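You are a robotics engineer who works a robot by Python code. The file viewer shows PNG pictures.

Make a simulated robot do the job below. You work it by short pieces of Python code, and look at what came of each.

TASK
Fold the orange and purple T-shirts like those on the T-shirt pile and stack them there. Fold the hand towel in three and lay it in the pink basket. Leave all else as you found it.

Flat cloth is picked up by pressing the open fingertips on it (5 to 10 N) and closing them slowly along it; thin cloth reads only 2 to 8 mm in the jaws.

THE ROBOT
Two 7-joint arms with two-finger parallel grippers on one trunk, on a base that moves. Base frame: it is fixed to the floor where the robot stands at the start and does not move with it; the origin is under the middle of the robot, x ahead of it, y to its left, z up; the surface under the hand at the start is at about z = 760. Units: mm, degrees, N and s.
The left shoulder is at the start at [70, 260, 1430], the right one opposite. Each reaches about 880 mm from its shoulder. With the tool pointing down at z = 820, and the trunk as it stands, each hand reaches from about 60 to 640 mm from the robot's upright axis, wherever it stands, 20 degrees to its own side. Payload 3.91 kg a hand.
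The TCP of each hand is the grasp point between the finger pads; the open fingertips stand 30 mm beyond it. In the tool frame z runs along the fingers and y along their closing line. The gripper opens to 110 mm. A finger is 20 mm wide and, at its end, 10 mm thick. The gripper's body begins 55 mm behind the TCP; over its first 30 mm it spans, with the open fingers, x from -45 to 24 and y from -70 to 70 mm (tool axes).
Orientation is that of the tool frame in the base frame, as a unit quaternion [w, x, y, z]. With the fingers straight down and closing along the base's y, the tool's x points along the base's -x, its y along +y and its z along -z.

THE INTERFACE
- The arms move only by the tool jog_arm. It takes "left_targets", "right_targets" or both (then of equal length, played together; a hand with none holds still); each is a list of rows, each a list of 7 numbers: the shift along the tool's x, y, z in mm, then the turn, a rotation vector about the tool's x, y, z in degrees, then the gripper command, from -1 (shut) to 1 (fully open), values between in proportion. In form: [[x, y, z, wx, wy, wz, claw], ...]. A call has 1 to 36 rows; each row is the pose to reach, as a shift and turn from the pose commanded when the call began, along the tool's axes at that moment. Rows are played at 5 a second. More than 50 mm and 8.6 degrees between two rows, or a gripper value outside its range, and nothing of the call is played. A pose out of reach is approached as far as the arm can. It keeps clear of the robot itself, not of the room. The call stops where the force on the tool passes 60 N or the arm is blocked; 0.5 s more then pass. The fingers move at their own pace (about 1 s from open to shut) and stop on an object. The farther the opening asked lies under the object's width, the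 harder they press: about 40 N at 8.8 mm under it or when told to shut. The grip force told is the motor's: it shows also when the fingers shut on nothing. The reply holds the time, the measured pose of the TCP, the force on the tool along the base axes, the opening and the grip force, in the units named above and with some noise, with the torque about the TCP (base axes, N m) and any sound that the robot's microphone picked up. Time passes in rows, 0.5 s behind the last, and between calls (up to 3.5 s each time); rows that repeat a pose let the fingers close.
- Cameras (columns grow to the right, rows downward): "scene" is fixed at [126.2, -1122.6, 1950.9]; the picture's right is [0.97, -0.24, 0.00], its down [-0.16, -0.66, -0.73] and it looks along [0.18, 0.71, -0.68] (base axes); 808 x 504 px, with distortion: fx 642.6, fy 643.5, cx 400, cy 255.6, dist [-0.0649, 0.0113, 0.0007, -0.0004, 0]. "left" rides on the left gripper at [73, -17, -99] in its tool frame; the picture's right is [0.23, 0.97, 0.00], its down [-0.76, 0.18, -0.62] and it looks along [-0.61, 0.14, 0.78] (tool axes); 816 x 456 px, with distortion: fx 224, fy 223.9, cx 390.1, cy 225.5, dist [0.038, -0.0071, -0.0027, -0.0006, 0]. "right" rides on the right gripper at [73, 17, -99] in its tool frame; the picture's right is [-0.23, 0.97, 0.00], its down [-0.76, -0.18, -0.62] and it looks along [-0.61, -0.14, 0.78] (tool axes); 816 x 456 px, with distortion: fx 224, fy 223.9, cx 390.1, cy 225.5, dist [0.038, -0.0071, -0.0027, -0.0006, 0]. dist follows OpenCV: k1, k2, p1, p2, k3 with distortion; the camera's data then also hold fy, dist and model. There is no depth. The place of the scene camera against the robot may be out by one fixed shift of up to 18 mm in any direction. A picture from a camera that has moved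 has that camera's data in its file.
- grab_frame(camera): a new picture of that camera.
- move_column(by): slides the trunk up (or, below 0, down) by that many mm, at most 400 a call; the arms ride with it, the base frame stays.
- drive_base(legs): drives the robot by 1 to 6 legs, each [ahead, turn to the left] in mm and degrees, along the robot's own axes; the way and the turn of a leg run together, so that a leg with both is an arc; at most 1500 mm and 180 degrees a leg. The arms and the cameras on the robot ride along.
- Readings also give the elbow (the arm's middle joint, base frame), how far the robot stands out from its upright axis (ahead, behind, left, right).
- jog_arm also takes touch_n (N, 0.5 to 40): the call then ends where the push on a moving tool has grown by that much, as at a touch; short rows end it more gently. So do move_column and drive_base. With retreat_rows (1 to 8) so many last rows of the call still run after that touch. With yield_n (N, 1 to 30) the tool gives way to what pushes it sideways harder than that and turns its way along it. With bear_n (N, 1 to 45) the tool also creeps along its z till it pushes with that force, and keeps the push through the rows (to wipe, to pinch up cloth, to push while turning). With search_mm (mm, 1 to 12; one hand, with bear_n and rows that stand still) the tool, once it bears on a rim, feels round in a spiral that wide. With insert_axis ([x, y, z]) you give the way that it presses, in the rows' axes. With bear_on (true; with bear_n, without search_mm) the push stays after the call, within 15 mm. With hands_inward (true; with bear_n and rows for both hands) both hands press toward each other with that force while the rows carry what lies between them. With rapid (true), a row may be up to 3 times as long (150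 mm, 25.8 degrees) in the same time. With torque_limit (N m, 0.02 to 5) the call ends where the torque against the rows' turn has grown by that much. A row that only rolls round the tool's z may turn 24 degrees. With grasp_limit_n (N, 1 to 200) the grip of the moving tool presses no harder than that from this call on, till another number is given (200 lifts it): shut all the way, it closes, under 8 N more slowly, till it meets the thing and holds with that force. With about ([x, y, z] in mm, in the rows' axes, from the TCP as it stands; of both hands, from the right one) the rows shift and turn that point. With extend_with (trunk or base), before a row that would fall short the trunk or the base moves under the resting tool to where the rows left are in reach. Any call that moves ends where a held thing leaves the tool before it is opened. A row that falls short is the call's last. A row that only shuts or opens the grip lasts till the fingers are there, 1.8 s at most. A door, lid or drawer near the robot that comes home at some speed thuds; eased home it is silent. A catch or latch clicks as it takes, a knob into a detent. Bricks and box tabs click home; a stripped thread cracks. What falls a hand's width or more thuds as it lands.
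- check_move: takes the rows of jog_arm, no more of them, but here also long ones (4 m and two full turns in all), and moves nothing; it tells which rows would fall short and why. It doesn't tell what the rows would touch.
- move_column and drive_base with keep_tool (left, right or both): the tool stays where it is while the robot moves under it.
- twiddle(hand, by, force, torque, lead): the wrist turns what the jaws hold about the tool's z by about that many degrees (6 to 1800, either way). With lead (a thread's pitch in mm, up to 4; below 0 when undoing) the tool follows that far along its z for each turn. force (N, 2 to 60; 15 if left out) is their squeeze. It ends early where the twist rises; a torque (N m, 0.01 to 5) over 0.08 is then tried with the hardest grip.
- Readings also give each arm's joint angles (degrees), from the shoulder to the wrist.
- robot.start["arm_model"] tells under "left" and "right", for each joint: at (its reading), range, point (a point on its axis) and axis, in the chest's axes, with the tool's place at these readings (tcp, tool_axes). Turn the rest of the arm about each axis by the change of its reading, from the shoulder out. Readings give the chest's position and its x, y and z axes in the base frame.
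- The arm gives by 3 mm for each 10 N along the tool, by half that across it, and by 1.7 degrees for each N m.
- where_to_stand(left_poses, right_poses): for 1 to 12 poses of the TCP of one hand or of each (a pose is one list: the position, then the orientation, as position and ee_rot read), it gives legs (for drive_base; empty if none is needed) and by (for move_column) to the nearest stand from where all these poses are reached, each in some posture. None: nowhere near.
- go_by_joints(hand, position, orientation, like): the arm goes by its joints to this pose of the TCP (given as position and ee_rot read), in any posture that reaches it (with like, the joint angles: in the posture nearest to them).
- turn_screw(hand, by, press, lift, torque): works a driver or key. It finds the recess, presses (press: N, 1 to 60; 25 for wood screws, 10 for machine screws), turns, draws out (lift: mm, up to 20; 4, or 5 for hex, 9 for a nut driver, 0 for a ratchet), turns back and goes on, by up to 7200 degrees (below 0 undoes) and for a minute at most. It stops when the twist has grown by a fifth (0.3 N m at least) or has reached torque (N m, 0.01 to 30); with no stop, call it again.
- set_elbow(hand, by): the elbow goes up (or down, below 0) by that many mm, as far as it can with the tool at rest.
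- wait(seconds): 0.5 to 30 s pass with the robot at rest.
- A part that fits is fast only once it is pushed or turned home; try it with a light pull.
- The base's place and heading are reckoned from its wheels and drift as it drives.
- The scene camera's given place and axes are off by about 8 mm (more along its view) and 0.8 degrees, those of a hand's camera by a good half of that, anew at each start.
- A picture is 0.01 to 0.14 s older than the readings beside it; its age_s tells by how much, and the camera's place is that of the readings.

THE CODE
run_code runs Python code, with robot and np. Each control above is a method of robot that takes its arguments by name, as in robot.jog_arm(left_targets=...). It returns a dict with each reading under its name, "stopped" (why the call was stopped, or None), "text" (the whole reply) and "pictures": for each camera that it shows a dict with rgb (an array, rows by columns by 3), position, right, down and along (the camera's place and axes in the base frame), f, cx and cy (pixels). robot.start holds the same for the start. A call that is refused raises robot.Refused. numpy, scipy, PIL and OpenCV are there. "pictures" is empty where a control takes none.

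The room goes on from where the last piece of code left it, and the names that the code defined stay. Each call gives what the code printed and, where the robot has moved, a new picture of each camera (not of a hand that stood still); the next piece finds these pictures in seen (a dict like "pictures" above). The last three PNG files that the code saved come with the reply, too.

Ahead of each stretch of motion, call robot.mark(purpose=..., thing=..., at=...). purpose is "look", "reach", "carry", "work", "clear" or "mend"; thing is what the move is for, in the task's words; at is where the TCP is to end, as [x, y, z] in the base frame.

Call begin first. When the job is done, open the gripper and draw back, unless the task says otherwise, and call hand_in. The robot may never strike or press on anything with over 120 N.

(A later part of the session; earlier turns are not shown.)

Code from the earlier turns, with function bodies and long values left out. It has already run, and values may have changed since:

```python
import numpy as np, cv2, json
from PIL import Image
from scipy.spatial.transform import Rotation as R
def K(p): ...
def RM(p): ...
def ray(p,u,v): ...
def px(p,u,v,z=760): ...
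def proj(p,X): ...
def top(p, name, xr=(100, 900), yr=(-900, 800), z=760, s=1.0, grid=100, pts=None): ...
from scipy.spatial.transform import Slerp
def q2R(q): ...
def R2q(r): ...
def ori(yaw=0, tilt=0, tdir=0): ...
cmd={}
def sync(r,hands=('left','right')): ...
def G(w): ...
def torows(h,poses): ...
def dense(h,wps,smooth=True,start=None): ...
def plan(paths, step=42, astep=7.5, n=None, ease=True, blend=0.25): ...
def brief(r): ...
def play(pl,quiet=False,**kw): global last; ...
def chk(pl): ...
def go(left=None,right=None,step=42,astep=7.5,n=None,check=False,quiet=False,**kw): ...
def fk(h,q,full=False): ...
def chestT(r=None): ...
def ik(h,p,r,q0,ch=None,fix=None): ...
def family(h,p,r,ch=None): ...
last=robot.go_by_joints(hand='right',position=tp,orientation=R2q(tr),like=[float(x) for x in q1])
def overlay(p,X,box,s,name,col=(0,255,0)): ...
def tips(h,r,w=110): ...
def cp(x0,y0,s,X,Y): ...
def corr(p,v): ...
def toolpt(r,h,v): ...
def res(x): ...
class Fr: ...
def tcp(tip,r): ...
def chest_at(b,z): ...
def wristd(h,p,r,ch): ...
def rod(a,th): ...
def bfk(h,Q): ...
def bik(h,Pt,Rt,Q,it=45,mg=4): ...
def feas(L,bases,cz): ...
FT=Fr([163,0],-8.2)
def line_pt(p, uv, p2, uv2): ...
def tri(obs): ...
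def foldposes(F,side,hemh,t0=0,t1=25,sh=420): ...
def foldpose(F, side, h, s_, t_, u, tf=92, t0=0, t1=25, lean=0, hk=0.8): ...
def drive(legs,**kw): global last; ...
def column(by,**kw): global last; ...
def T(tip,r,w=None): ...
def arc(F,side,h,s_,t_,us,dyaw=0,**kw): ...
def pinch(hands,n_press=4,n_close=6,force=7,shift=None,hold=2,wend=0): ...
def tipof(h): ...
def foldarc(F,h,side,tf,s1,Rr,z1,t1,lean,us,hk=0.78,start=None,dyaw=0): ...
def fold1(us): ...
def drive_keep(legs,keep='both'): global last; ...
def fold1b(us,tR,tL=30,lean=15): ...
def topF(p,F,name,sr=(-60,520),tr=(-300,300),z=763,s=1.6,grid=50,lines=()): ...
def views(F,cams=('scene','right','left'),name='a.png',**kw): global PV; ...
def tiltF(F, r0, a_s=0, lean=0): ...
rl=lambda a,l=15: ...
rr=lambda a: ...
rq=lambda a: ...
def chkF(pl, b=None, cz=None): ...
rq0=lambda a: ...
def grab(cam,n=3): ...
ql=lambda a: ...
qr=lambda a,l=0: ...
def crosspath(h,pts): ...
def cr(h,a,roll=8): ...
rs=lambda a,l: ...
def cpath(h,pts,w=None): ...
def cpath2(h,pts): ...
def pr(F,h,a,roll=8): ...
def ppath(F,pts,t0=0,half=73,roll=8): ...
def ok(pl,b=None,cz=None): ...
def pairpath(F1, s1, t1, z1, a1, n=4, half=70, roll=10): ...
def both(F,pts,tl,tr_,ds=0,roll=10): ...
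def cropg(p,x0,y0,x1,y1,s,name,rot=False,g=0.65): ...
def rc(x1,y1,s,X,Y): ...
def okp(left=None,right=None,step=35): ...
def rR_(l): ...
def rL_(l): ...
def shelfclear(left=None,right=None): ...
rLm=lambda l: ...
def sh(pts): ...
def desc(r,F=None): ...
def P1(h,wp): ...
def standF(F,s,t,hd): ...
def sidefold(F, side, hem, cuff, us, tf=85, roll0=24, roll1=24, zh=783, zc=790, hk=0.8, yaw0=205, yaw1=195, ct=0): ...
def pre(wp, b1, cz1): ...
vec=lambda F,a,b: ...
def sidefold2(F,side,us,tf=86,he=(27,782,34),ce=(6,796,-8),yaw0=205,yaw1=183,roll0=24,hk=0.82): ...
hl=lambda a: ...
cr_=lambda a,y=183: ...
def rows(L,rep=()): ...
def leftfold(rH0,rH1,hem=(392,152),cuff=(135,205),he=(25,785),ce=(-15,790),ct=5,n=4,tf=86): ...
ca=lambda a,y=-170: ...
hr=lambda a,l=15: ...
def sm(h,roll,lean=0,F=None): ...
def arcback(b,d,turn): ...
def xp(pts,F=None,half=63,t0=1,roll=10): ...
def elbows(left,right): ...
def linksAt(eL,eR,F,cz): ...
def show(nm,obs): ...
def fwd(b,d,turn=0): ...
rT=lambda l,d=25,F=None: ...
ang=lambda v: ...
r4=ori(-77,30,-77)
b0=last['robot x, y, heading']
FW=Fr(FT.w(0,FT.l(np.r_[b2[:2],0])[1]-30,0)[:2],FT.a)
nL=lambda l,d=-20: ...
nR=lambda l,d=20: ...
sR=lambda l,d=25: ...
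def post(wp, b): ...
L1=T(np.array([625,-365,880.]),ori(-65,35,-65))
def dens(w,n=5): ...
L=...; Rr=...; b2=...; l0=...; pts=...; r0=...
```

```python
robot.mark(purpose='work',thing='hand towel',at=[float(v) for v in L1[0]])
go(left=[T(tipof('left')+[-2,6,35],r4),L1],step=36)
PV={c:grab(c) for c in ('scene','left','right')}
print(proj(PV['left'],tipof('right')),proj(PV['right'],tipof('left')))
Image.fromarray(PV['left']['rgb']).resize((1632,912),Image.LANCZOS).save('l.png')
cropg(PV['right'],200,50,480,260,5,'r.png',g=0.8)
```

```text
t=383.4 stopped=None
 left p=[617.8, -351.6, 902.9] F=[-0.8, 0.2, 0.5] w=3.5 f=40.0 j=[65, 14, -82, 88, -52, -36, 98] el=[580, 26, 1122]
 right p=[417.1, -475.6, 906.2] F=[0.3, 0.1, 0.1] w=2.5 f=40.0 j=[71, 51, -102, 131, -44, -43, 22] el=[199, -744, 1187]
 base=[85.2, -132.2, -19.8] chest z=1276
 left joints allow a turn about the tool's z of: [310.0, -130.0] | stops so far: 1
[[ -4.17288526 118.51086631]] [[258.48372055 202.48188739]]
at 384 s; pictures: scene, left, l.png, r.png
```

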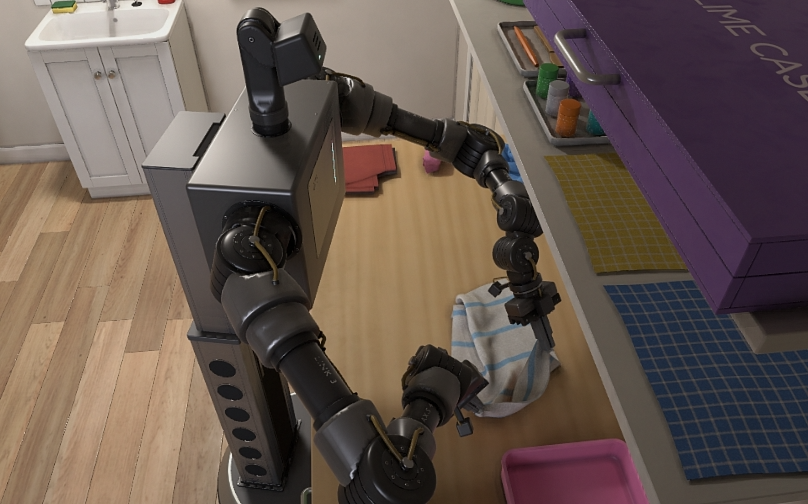

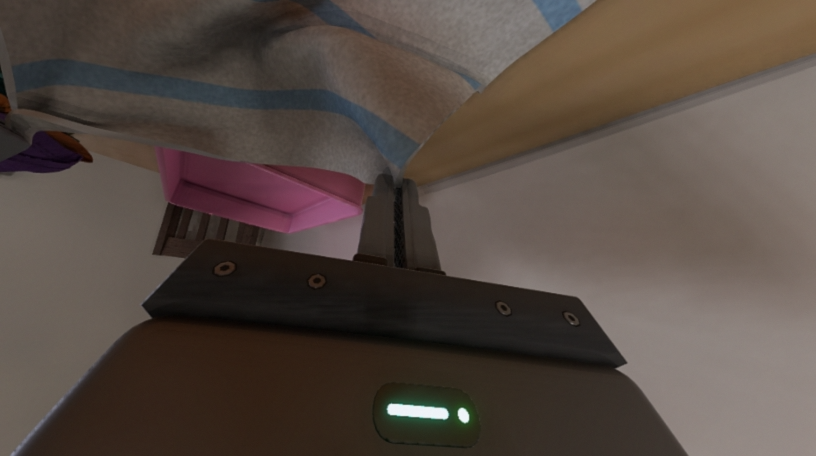

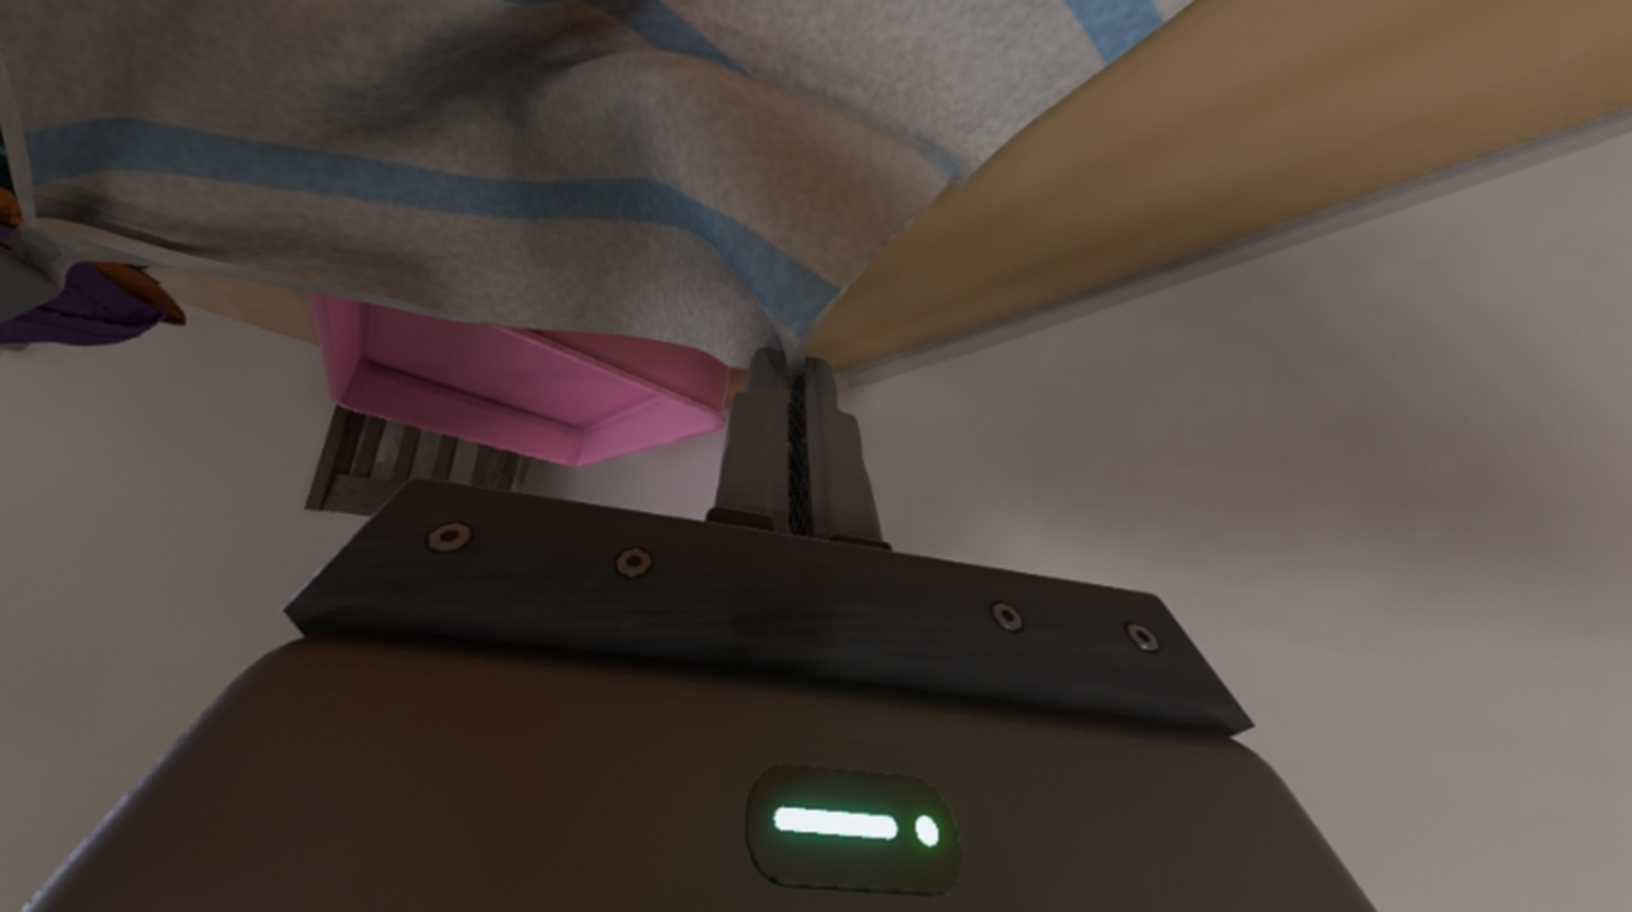

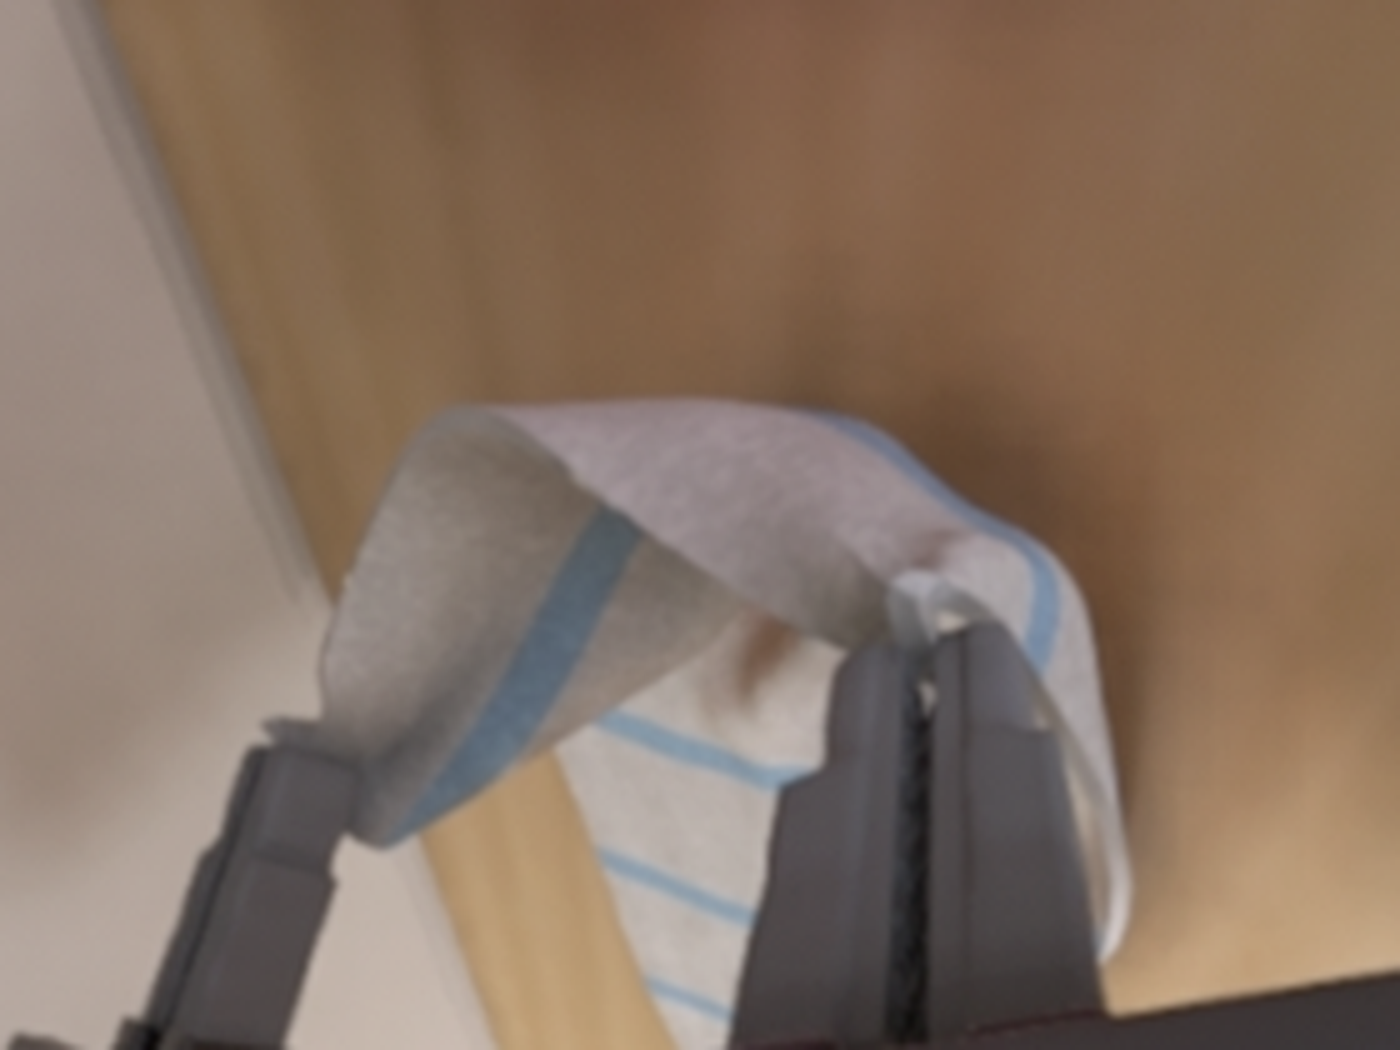

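```python
b0=last['robot x, y, heading']
robot.mark(purpose='work',thing='hand towel',at=[455.,-225.,903.])
drive([[-200,11.6]])
FB=Fr(last['robot x, y, heading'][:2],last['robot x, y, heading'][2])
print(FT.l(np.r_[last['robot x, y, heading'][:2],0]))
print(FW.l(tipof('left')),FW.l(tipof('right')))
print(robot.start['arm_model']['left']['range'])
```

```text
t=386.6 stopped=None
 left p=[462.3, -195.8, 901.3] F=[0.4, -0.1, -0.7] w=3.5 f=40.0 j=[65, 14, -82, 88, -52, -36, 97] el=[350, 169, 1121]
 right p=[288.9, -354.5, 905.8] F=[-0.4, -0.7, -0.9] w=2.5 f=39.9 j=[71, 51, -102, 131, -44, -43, 22] el=[125, -662, 1187]
 base=[-106.2, -83.9, -8.7] chest z=1277
 stops so far: 1
[-254.48119382 -121.43793473]
[336.24590319  -9.11749058] [ 188.02051116 -169.20630653]
[[-66.0, 170.0], [-23.0, 147.0], [-147.0, 147.0], [2.0, 144.0], [-84.0, 84.0], [-115.0, 115.0], [-172.0, 172.0]]
at 387 s; pictures: scene, right, left
```

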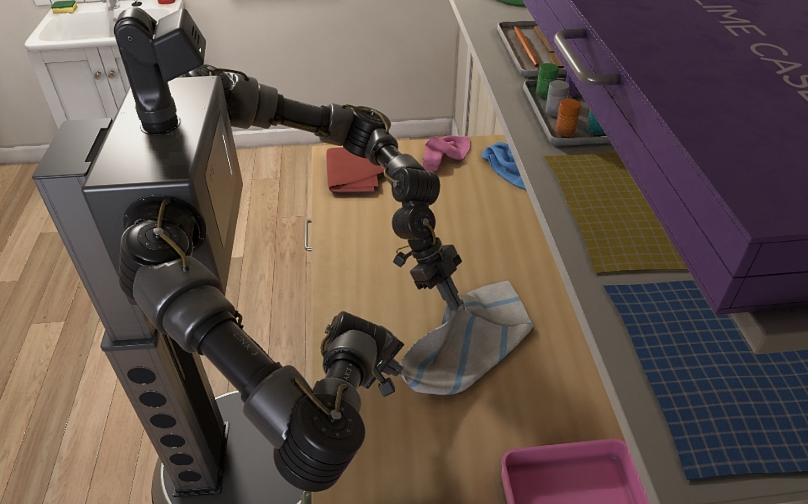

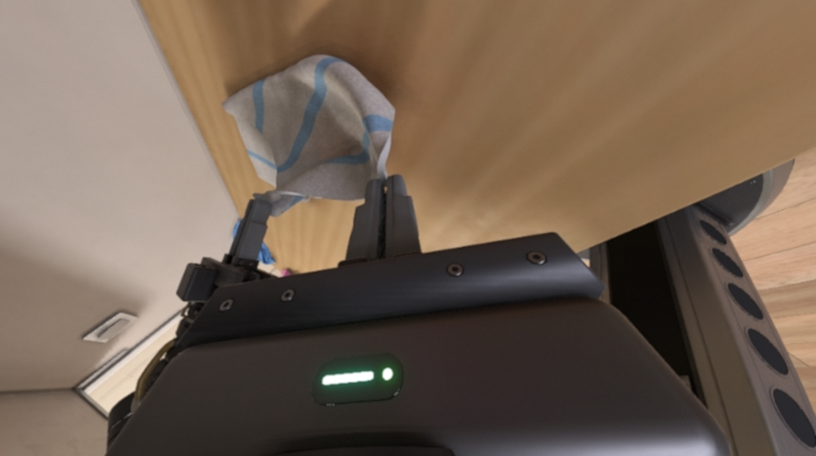

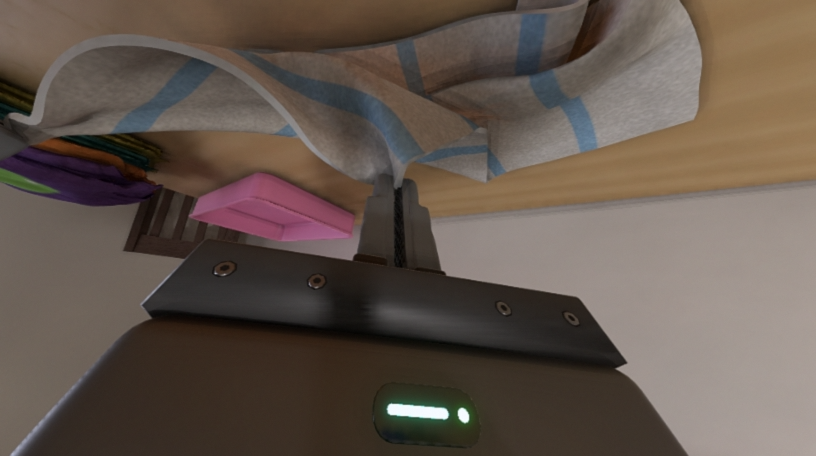

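```python
FW=Fr(FT.w(0,-121-25,0)[:2],FT.a)
nL=lambda l,d=-45,td=-35: ori(FW.a+d,l,FW.a+td)
sR=lambda l,d=25: ori(FW.a+90+d,l,FW.a+d)
Lp=[T(FW.w(360,75,1040),nL(45,-50,-45)),T(FW.w(415,125,1240),nL(68))]
Rp=[T(FW.w(300,-150,1040),sR(45)),T(FW.w(415,-125,1240),sR(68))]
print(okp(Lp,Rp),shelfclear(Lp,Rp),elbows(Lp,Rp))
```

```text
ok {'left': 57, 'right': 67} {'left': (131, 1262), 'right': (103, 1333)}
at 387 s; pictures: scene
```

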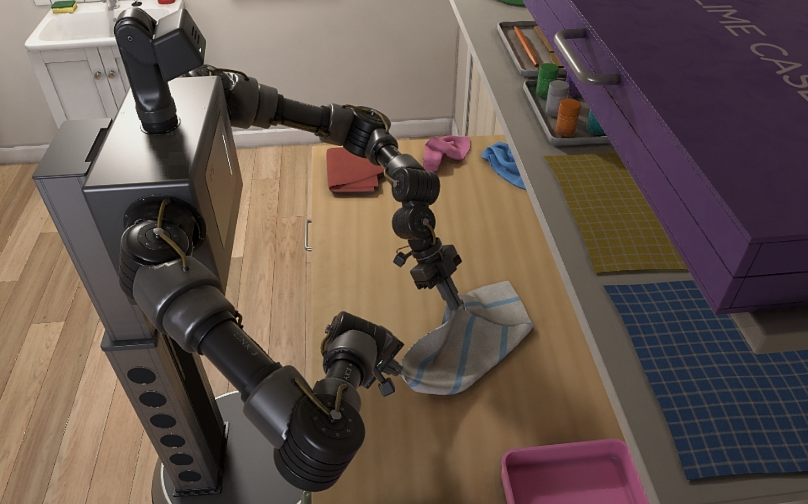

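```python
robot.mark(purpose='work',thing='hand towel',at=[float(v) for v in Lp[-1][0]])
go(Lp,Rp,step=36)
PV={c:grab(c) for c in ('scene','left','right')}
cropg(PV['scene'],380,130,640,430,4,'s.png',g=0.8)
```

```text
t=389.8 stopped=None
 left p=[549.4, -60.5, 1251.3] F=[0.2, -0.4, -0.1] w=3.5 f=39.9 j=[84, 39, -62, 112, -54, -31, 100] el=[344, 330, 1260]
 right p=[509.5, -335.0, 1252.1] F=[0.2, 0.7, -0.9] w=2.5 f=40.1 j=[100, 43, -84, 115, -46, -35, 34] el=[174, -628, 1331]
 base=[-106.2, -83.9, -8.7] chest z=1278
 left joints allow a turn about the tool's z of: [280.0, -70.0] | right joints allow a turn about the tool's z of: [140.0, -210.0] | stops so far: 1
at 391 s; pictures: scene, right, left, s.png
```

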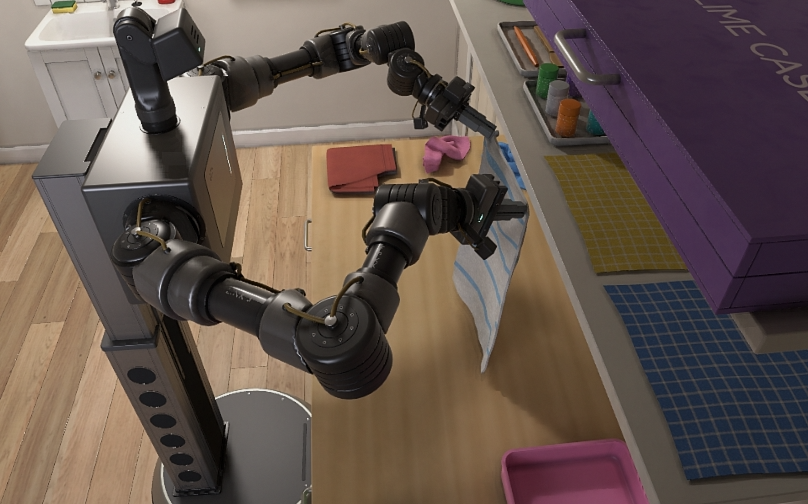

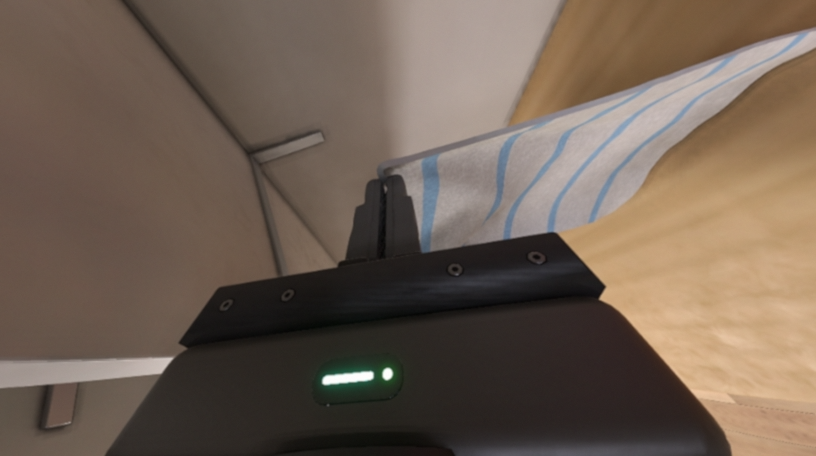

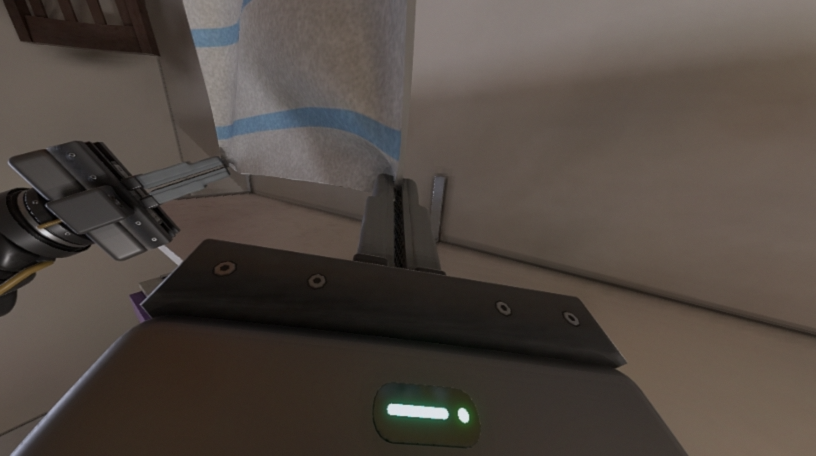

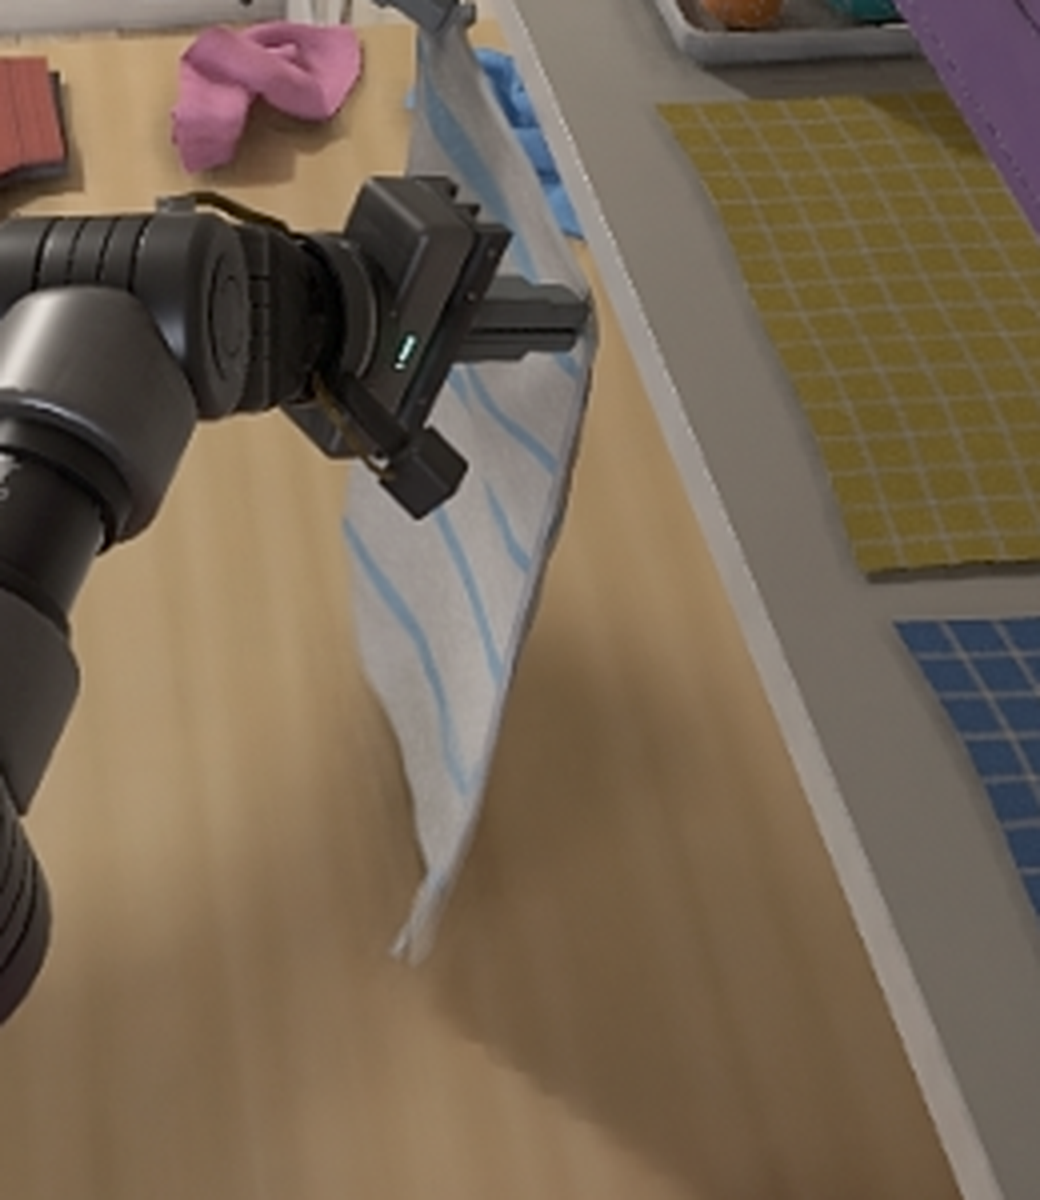

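```python
PV={c:grab(c) for c in ('scene','left','right')}
cropg(PV['left'],150,0,470,240,4,'l.png',g=0.7)
cropg(PV['right'],350,0,816,260,3,'r.png',g=0.8)
def rayF(p,uv,F,zs):
    for z in zs: print(z,F.l(px(p,*uv,z)).round())
print('scene bottom right'); rayF(PV['scene'],cp(380,130,4,412,962),FW,(760,775,790))
print('scene bottom mid/left'); rayF(PV['scene'],cp(380,130,4,365,670),FW,(760,775,790))
```

```text
scene bottom right
760 [ 391. -114.]
775 [ 388. -125.]
790 [ 385. -136.]
scene bottom mid/left
760 [405. 113.]
775 [402.  99.]
790 [398.  86.]
at 394 s; pictures: l.png, r.png
```

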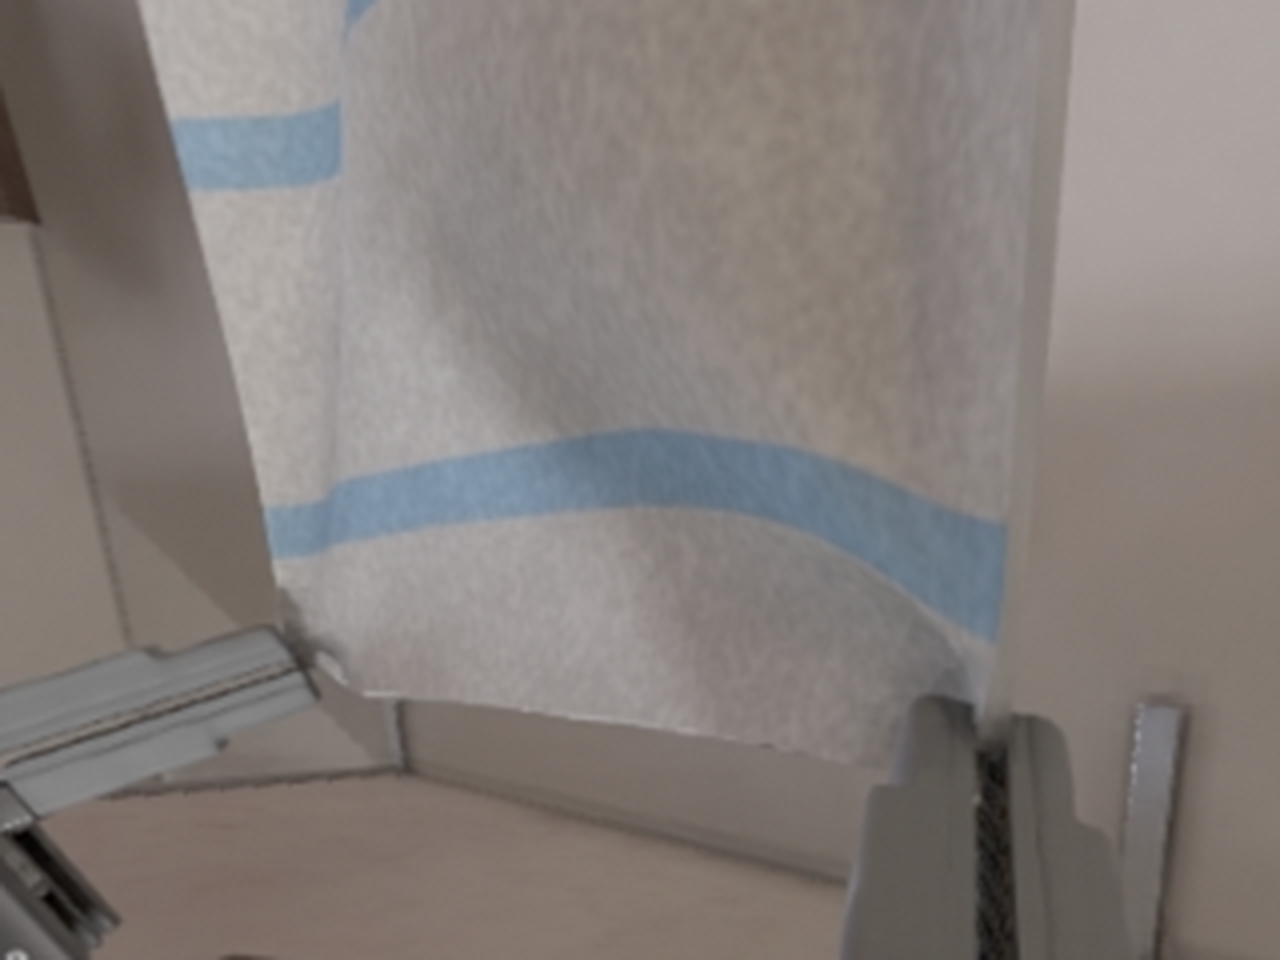

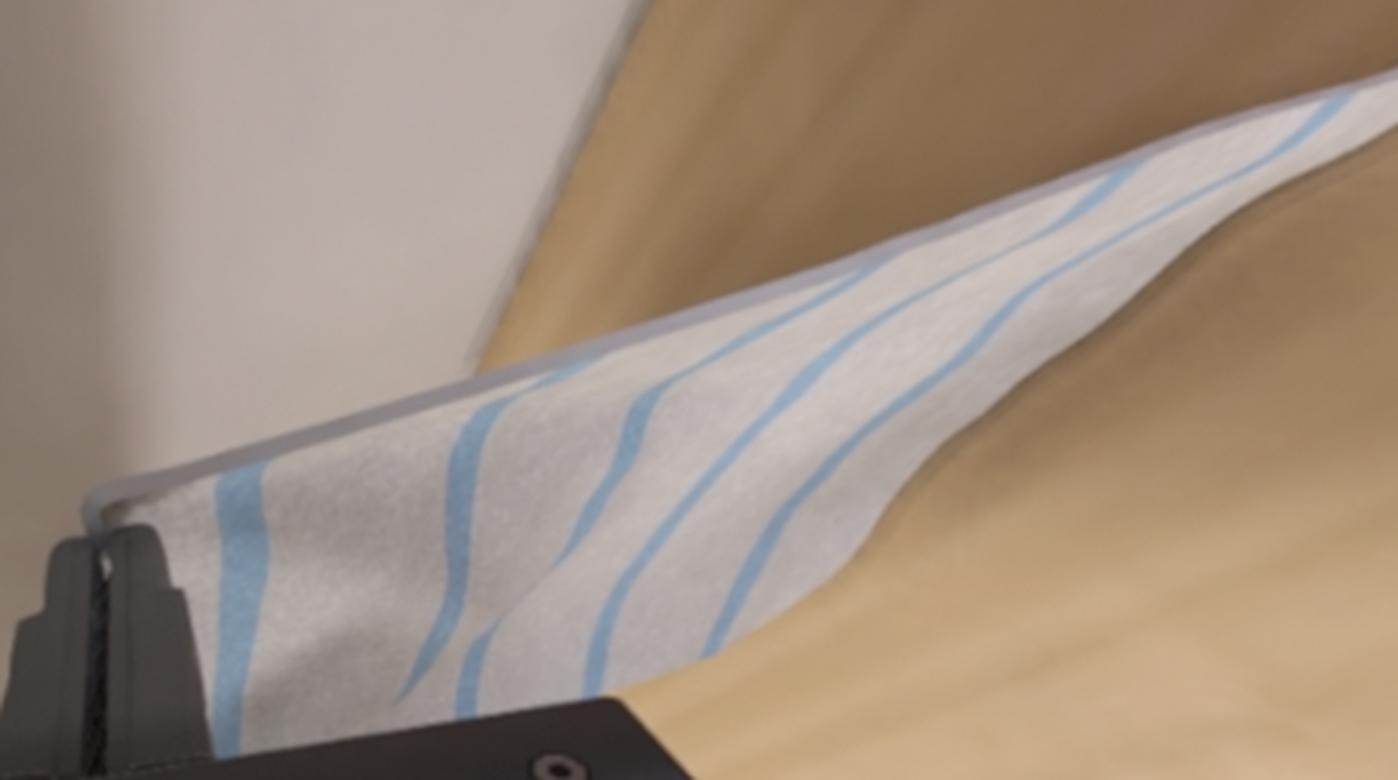

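```python
def lay(pts,yl=-45,tl=-35):
    return ([T(FW.w(q[0],q[3],q[1]),nL(q[2],q[4] if len(q)>4 else yl,tl)) for q in pts],[T(FW.w(q[0],-q[3],q[1]),sR(q[2])) for q in pts])
for send in (55,70,90):
  for ln in (-5,5,15):
    for yl in (-45,-60):
        pts=[(385,1238,66,129),(340,1205,58,130),(200,1065,28,130,yl),(send,925,ln,130,yl),(send+70,880,ln,130,yl),(send+160,775,12,130,yl)]
        print(send,ln,yl,okp(*lay(pts)))
```

```text
55 -5 -45 ok
55 -5 -60 ok
55 5 -45 right hand would fall short: row 11, 12, 13 (row 11: joint 3, 4 at its end (1 is at the shoulder); short by 11.0 mm and 1.0 d
55 5 -60 right hand would fall short: row 11, 12, 13 (row 11: joint 3, 4 at its end (1 is at the shoulder); short by 11.0 mm and 1.0 d
55 15 -45 left hand would fall short: row 11, 12, 13, 14 (row 11: joint 3, 4 at its end (1 is at the shoulder); short by 8.0 mm and 0.0 | right hand would fall short: row 10, 11, 12, 13, 14, 15 (row 10: joint 3, 4 at its end (1 is at the shoulder); short by 13.0 
55 15 -60 left hand would fall short: row 11, 12, 13, 14 (row 11: joint 3, 4 at its end (1 is at the shoulder); short by 8.0 mm and 0.0 | right hand would fall short: row 10, 11, 12, 13, 14, 15 (row 10: joint 3, 4 at its end (1 is at the shoulder); short by 13.0 
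70 -5 -45 ok
70 -5 -60 ok
70 5 -45 ok
70 5 -60 ok
70 15 -45 left hand would fall short: row 12, 13 (row 12: joint 3, 4 at its end (1 is at the shoulder); short by 11.0 mm and 0.0 degree | right hand would fall short: row 11, 12, 13, 14 (row 11: joint 3, 4 at its end (1 is at the shoulder); short by 34.0 mm and 2
70 15 -60 left hand would fall short: row 12, 13 (row 12: joint 3, 4 at its end (1 is at the shoulder); short by 11.0 mm and 0.0 degree | right hand would fall short: row 11, 12, 13, 14 (row 11: joint 3, 4 at its end (1 is at the shoulder); short by 34.0 mm and 2
90 -5 -45 ok
90 -5 -60 ok
90 5 -45 ok
90 5 -60 ok
90 15 -45 right hand would fall short: row 11, 12 (row 11: joint 3, 4 at its end (1 is at the shoulder); short by 24.0 mm and 2.0 degre
90 15 -60 right hand would fall short: row 11, 12 (row 11: joint 3, 4 at its end (1 is at the shoulder); short by 24.0 mm and 2.0 degre
at 394 s; pictures: scene
```

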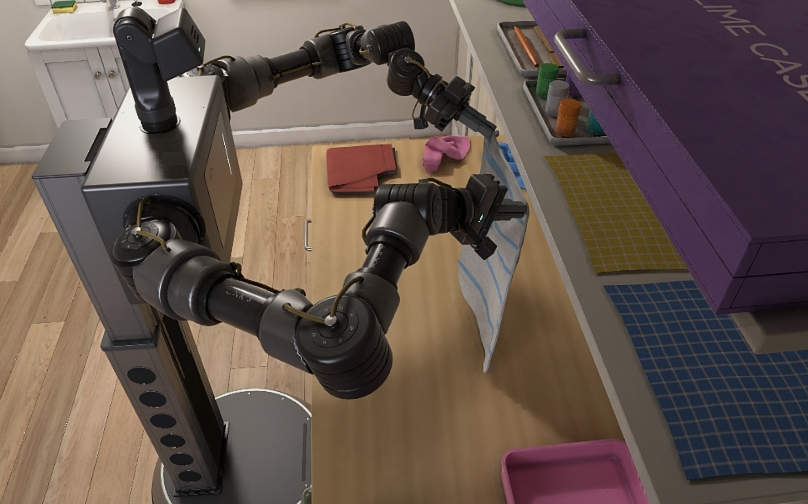

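```python
pts=[(390,1232,66,129),(345,1198,58,130),(205,1058,26,130)]
Lp,Rp=lay(pts); print(okp(Lp,Rp))
robot.mark(purpose='work',thing='hand towel',at=[float(v) for v in Lp[-1][0]])
go(Lp,Rp,step=28)
PV={c:grab(c) for c in ('scene','left','right')}
cropg(PV['scene'],340,170,600,430,4,'s.png',g=0.8)
views(FW,('scene','right','left'),'a.png',sr=(0,500),tr=(-220,220),s=1.3,z=763)
```

```text
ok
t=396.5 stopped=None
 left p=[351.3, -35.6, 1085.0] F=[-0.4, -3.2, 0.0] w=3.5 f=40.2 j=[108, 27, -101, 137, -69, -17, 155] el=[356, 255, 1382]
 right p=[314.6, -303.5, 1085.7] F=[-0.6, 3.4, 0.0] w=2.5 f=40.0 j=[112, 30, -106, 139, -69, -18, 82] el=[218, -560, 1393]
 base=[-106.2, -83.9, -8.7] chest z=1276
 left joints allow a turn about the tool's z of: [320.0, -10.0] | right joints allow a turn about the tool's z of: [90.0, -250.0] | stops so far: 1
at 397 s; pictures: scene, right, left, s.png, a.png
```

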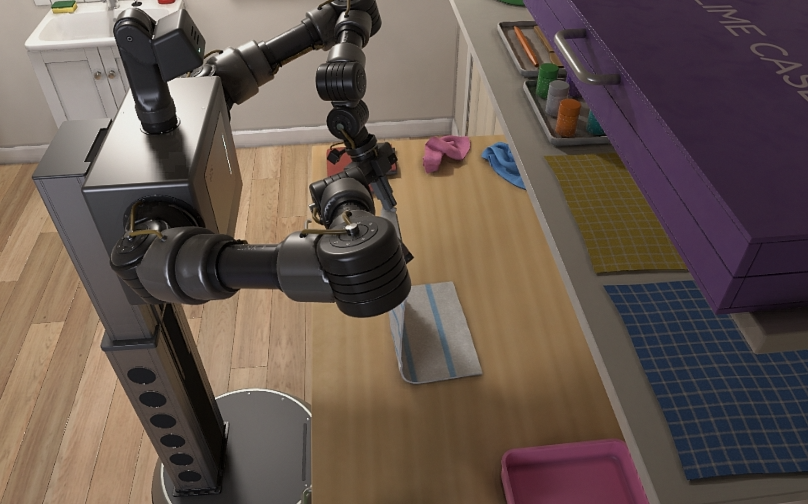

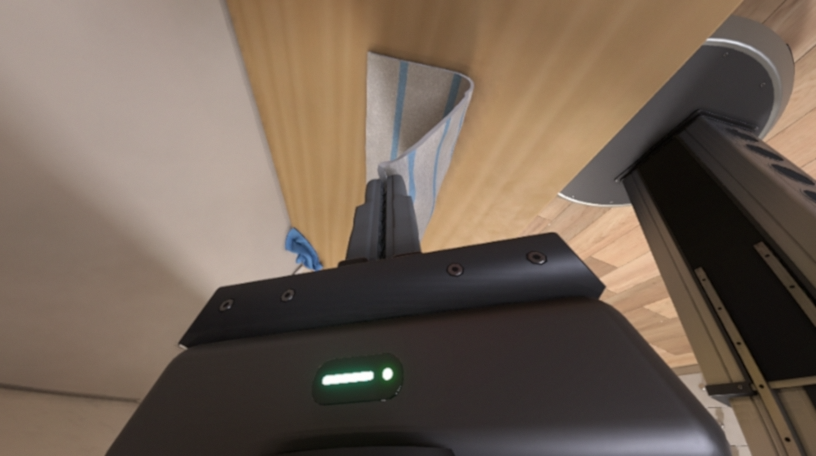

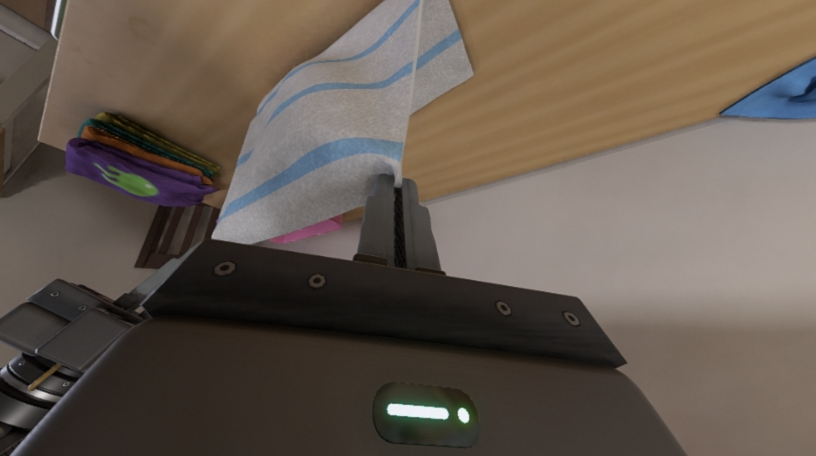

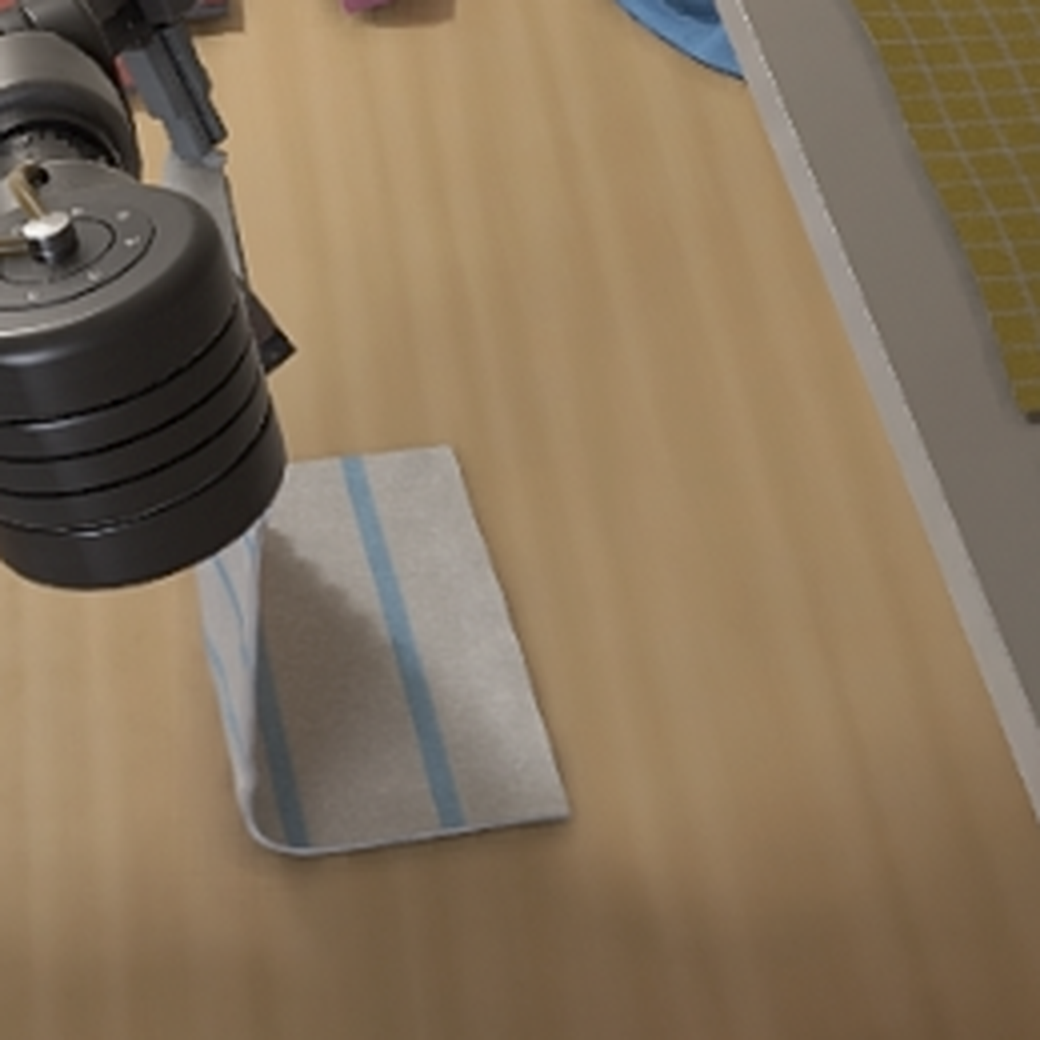

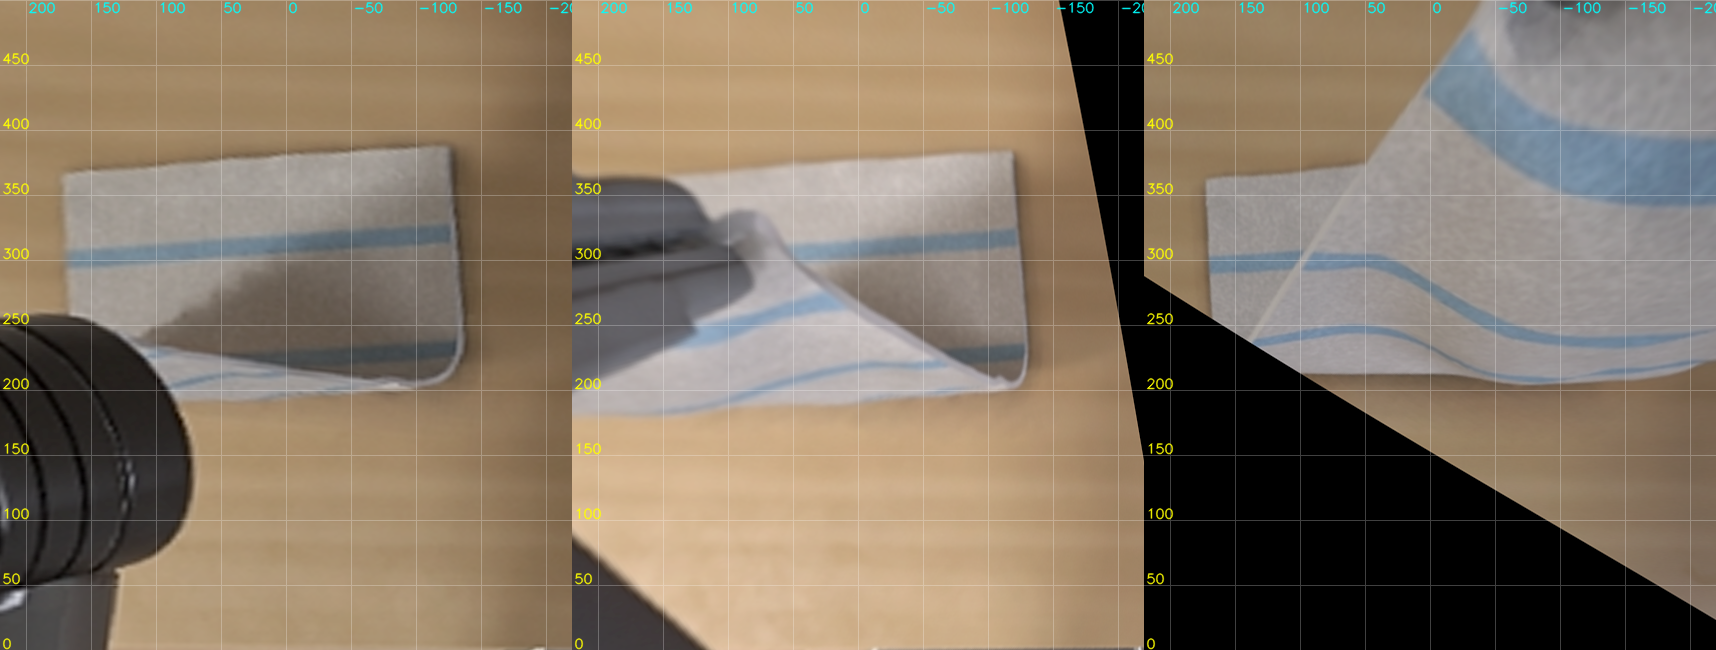

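```python
fl=FW.w(363,172,763); fr=FW.w(384,-121,763); m=(fl+fr)/2
a=FW.a+3.6
FV=Fr(m[:2]-374*np.array([np.cos(np.radians(a)),np.sin(np.radians(a))]),a)
print(FV.l(tipof('left')),FV.l(tipof('right')),FT.l(FV.w(50,147,0)),FT.l(FV.w(50,-147,0)))
def lay(pts,t0=-6):
    return ([T(FV.w(q[0],t0+q[3],q[1]),nL(q[2],q[4],-35)) for q in pts],[T(FV.w(q[0],t0-q[3],q[1]),sR(q[2])) for q in pts])
for yl in (-50,-60,-70):
  for ln in (-8,0):
    pts=[(130,990,10,129,yl),(52,922,ln,128,yl),(120,880,0,128,yl),(185,800,10,128,-45)]
    print(yl,ln,okp(*lay(pts)))
```

```text
[212.39410555 114.87399566] [ 196.06857047 -144.61295373] [40.90913362  5.86580075] [  59.36954636 -287.55405741]
-50 -8 ok
-50 0 ok
-60 -8 ok
-60 0 ok
-70 -8 ok
-70 0 ok
at 397 s; pictures: scene
```

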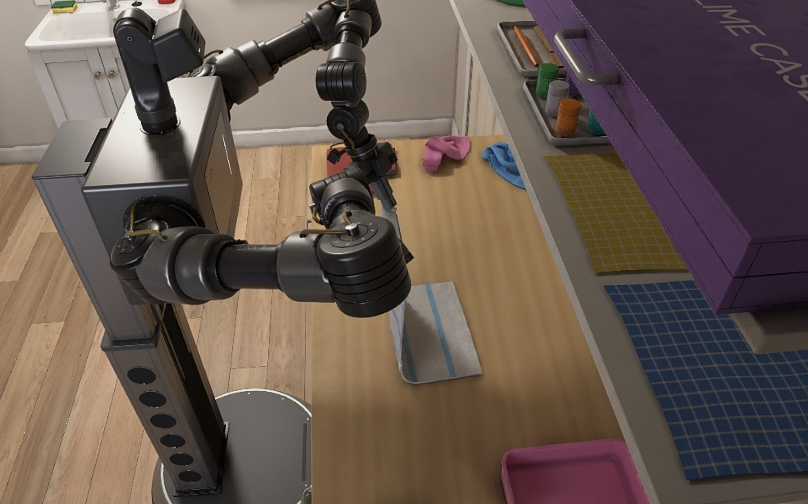

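```python
pts=[(132,988,10,129,-60),(55,915,-3,128,-62),(115,875,0,128,-60),(180,812,10,128,-50)]
Lp,Rp=lay(pts,-8); print(okp(Lp,Rp))
robot.mark(purpose='work',thing='hand towel',at=[float(v) for v in Lp[-1][0]])
go(Lp[:2],Rp[:2],step=28,quiet=True)
go(Lp[2:],Rp[2:],step=28)
PV={c:grab(c) for c in ('scene','left','right')}
cropg(PV['scene'],290,220,550,430,5,'s.png',g=0.8)
views(FV,('scene','right','left'),'a.png',sr=(0,420),tr=(-200,200),s=1.4,z=765)
```

```text
ok
t=401.5 stopped=None
 left p=[327.6, -33.1, 844.9] F=[0.7, -1.6, -0.7] w=3.2 f=39.6 j=[83, 18, -120, 114, -57, -27, 131] el=[375, 196, 1215]
 right p=[306.3, -294.4, 842.7] F=[-1.7, 1.4, 0.5] w=2.5 f=39.9 j=[82, 22, -118, 112, -58, -27, 60] el=[259, -518, 1214]
 base=[-106.2, -83.9, -8.7] chest z=1277
 left joints allow a turn about the tool's z of: [310.0, -40.0] | right joints allow a turn about the tool's z of: [120.0, -240.0] | stops so far: 1
at 402 s; pictures: scene, right, left, s.png, a.png
```

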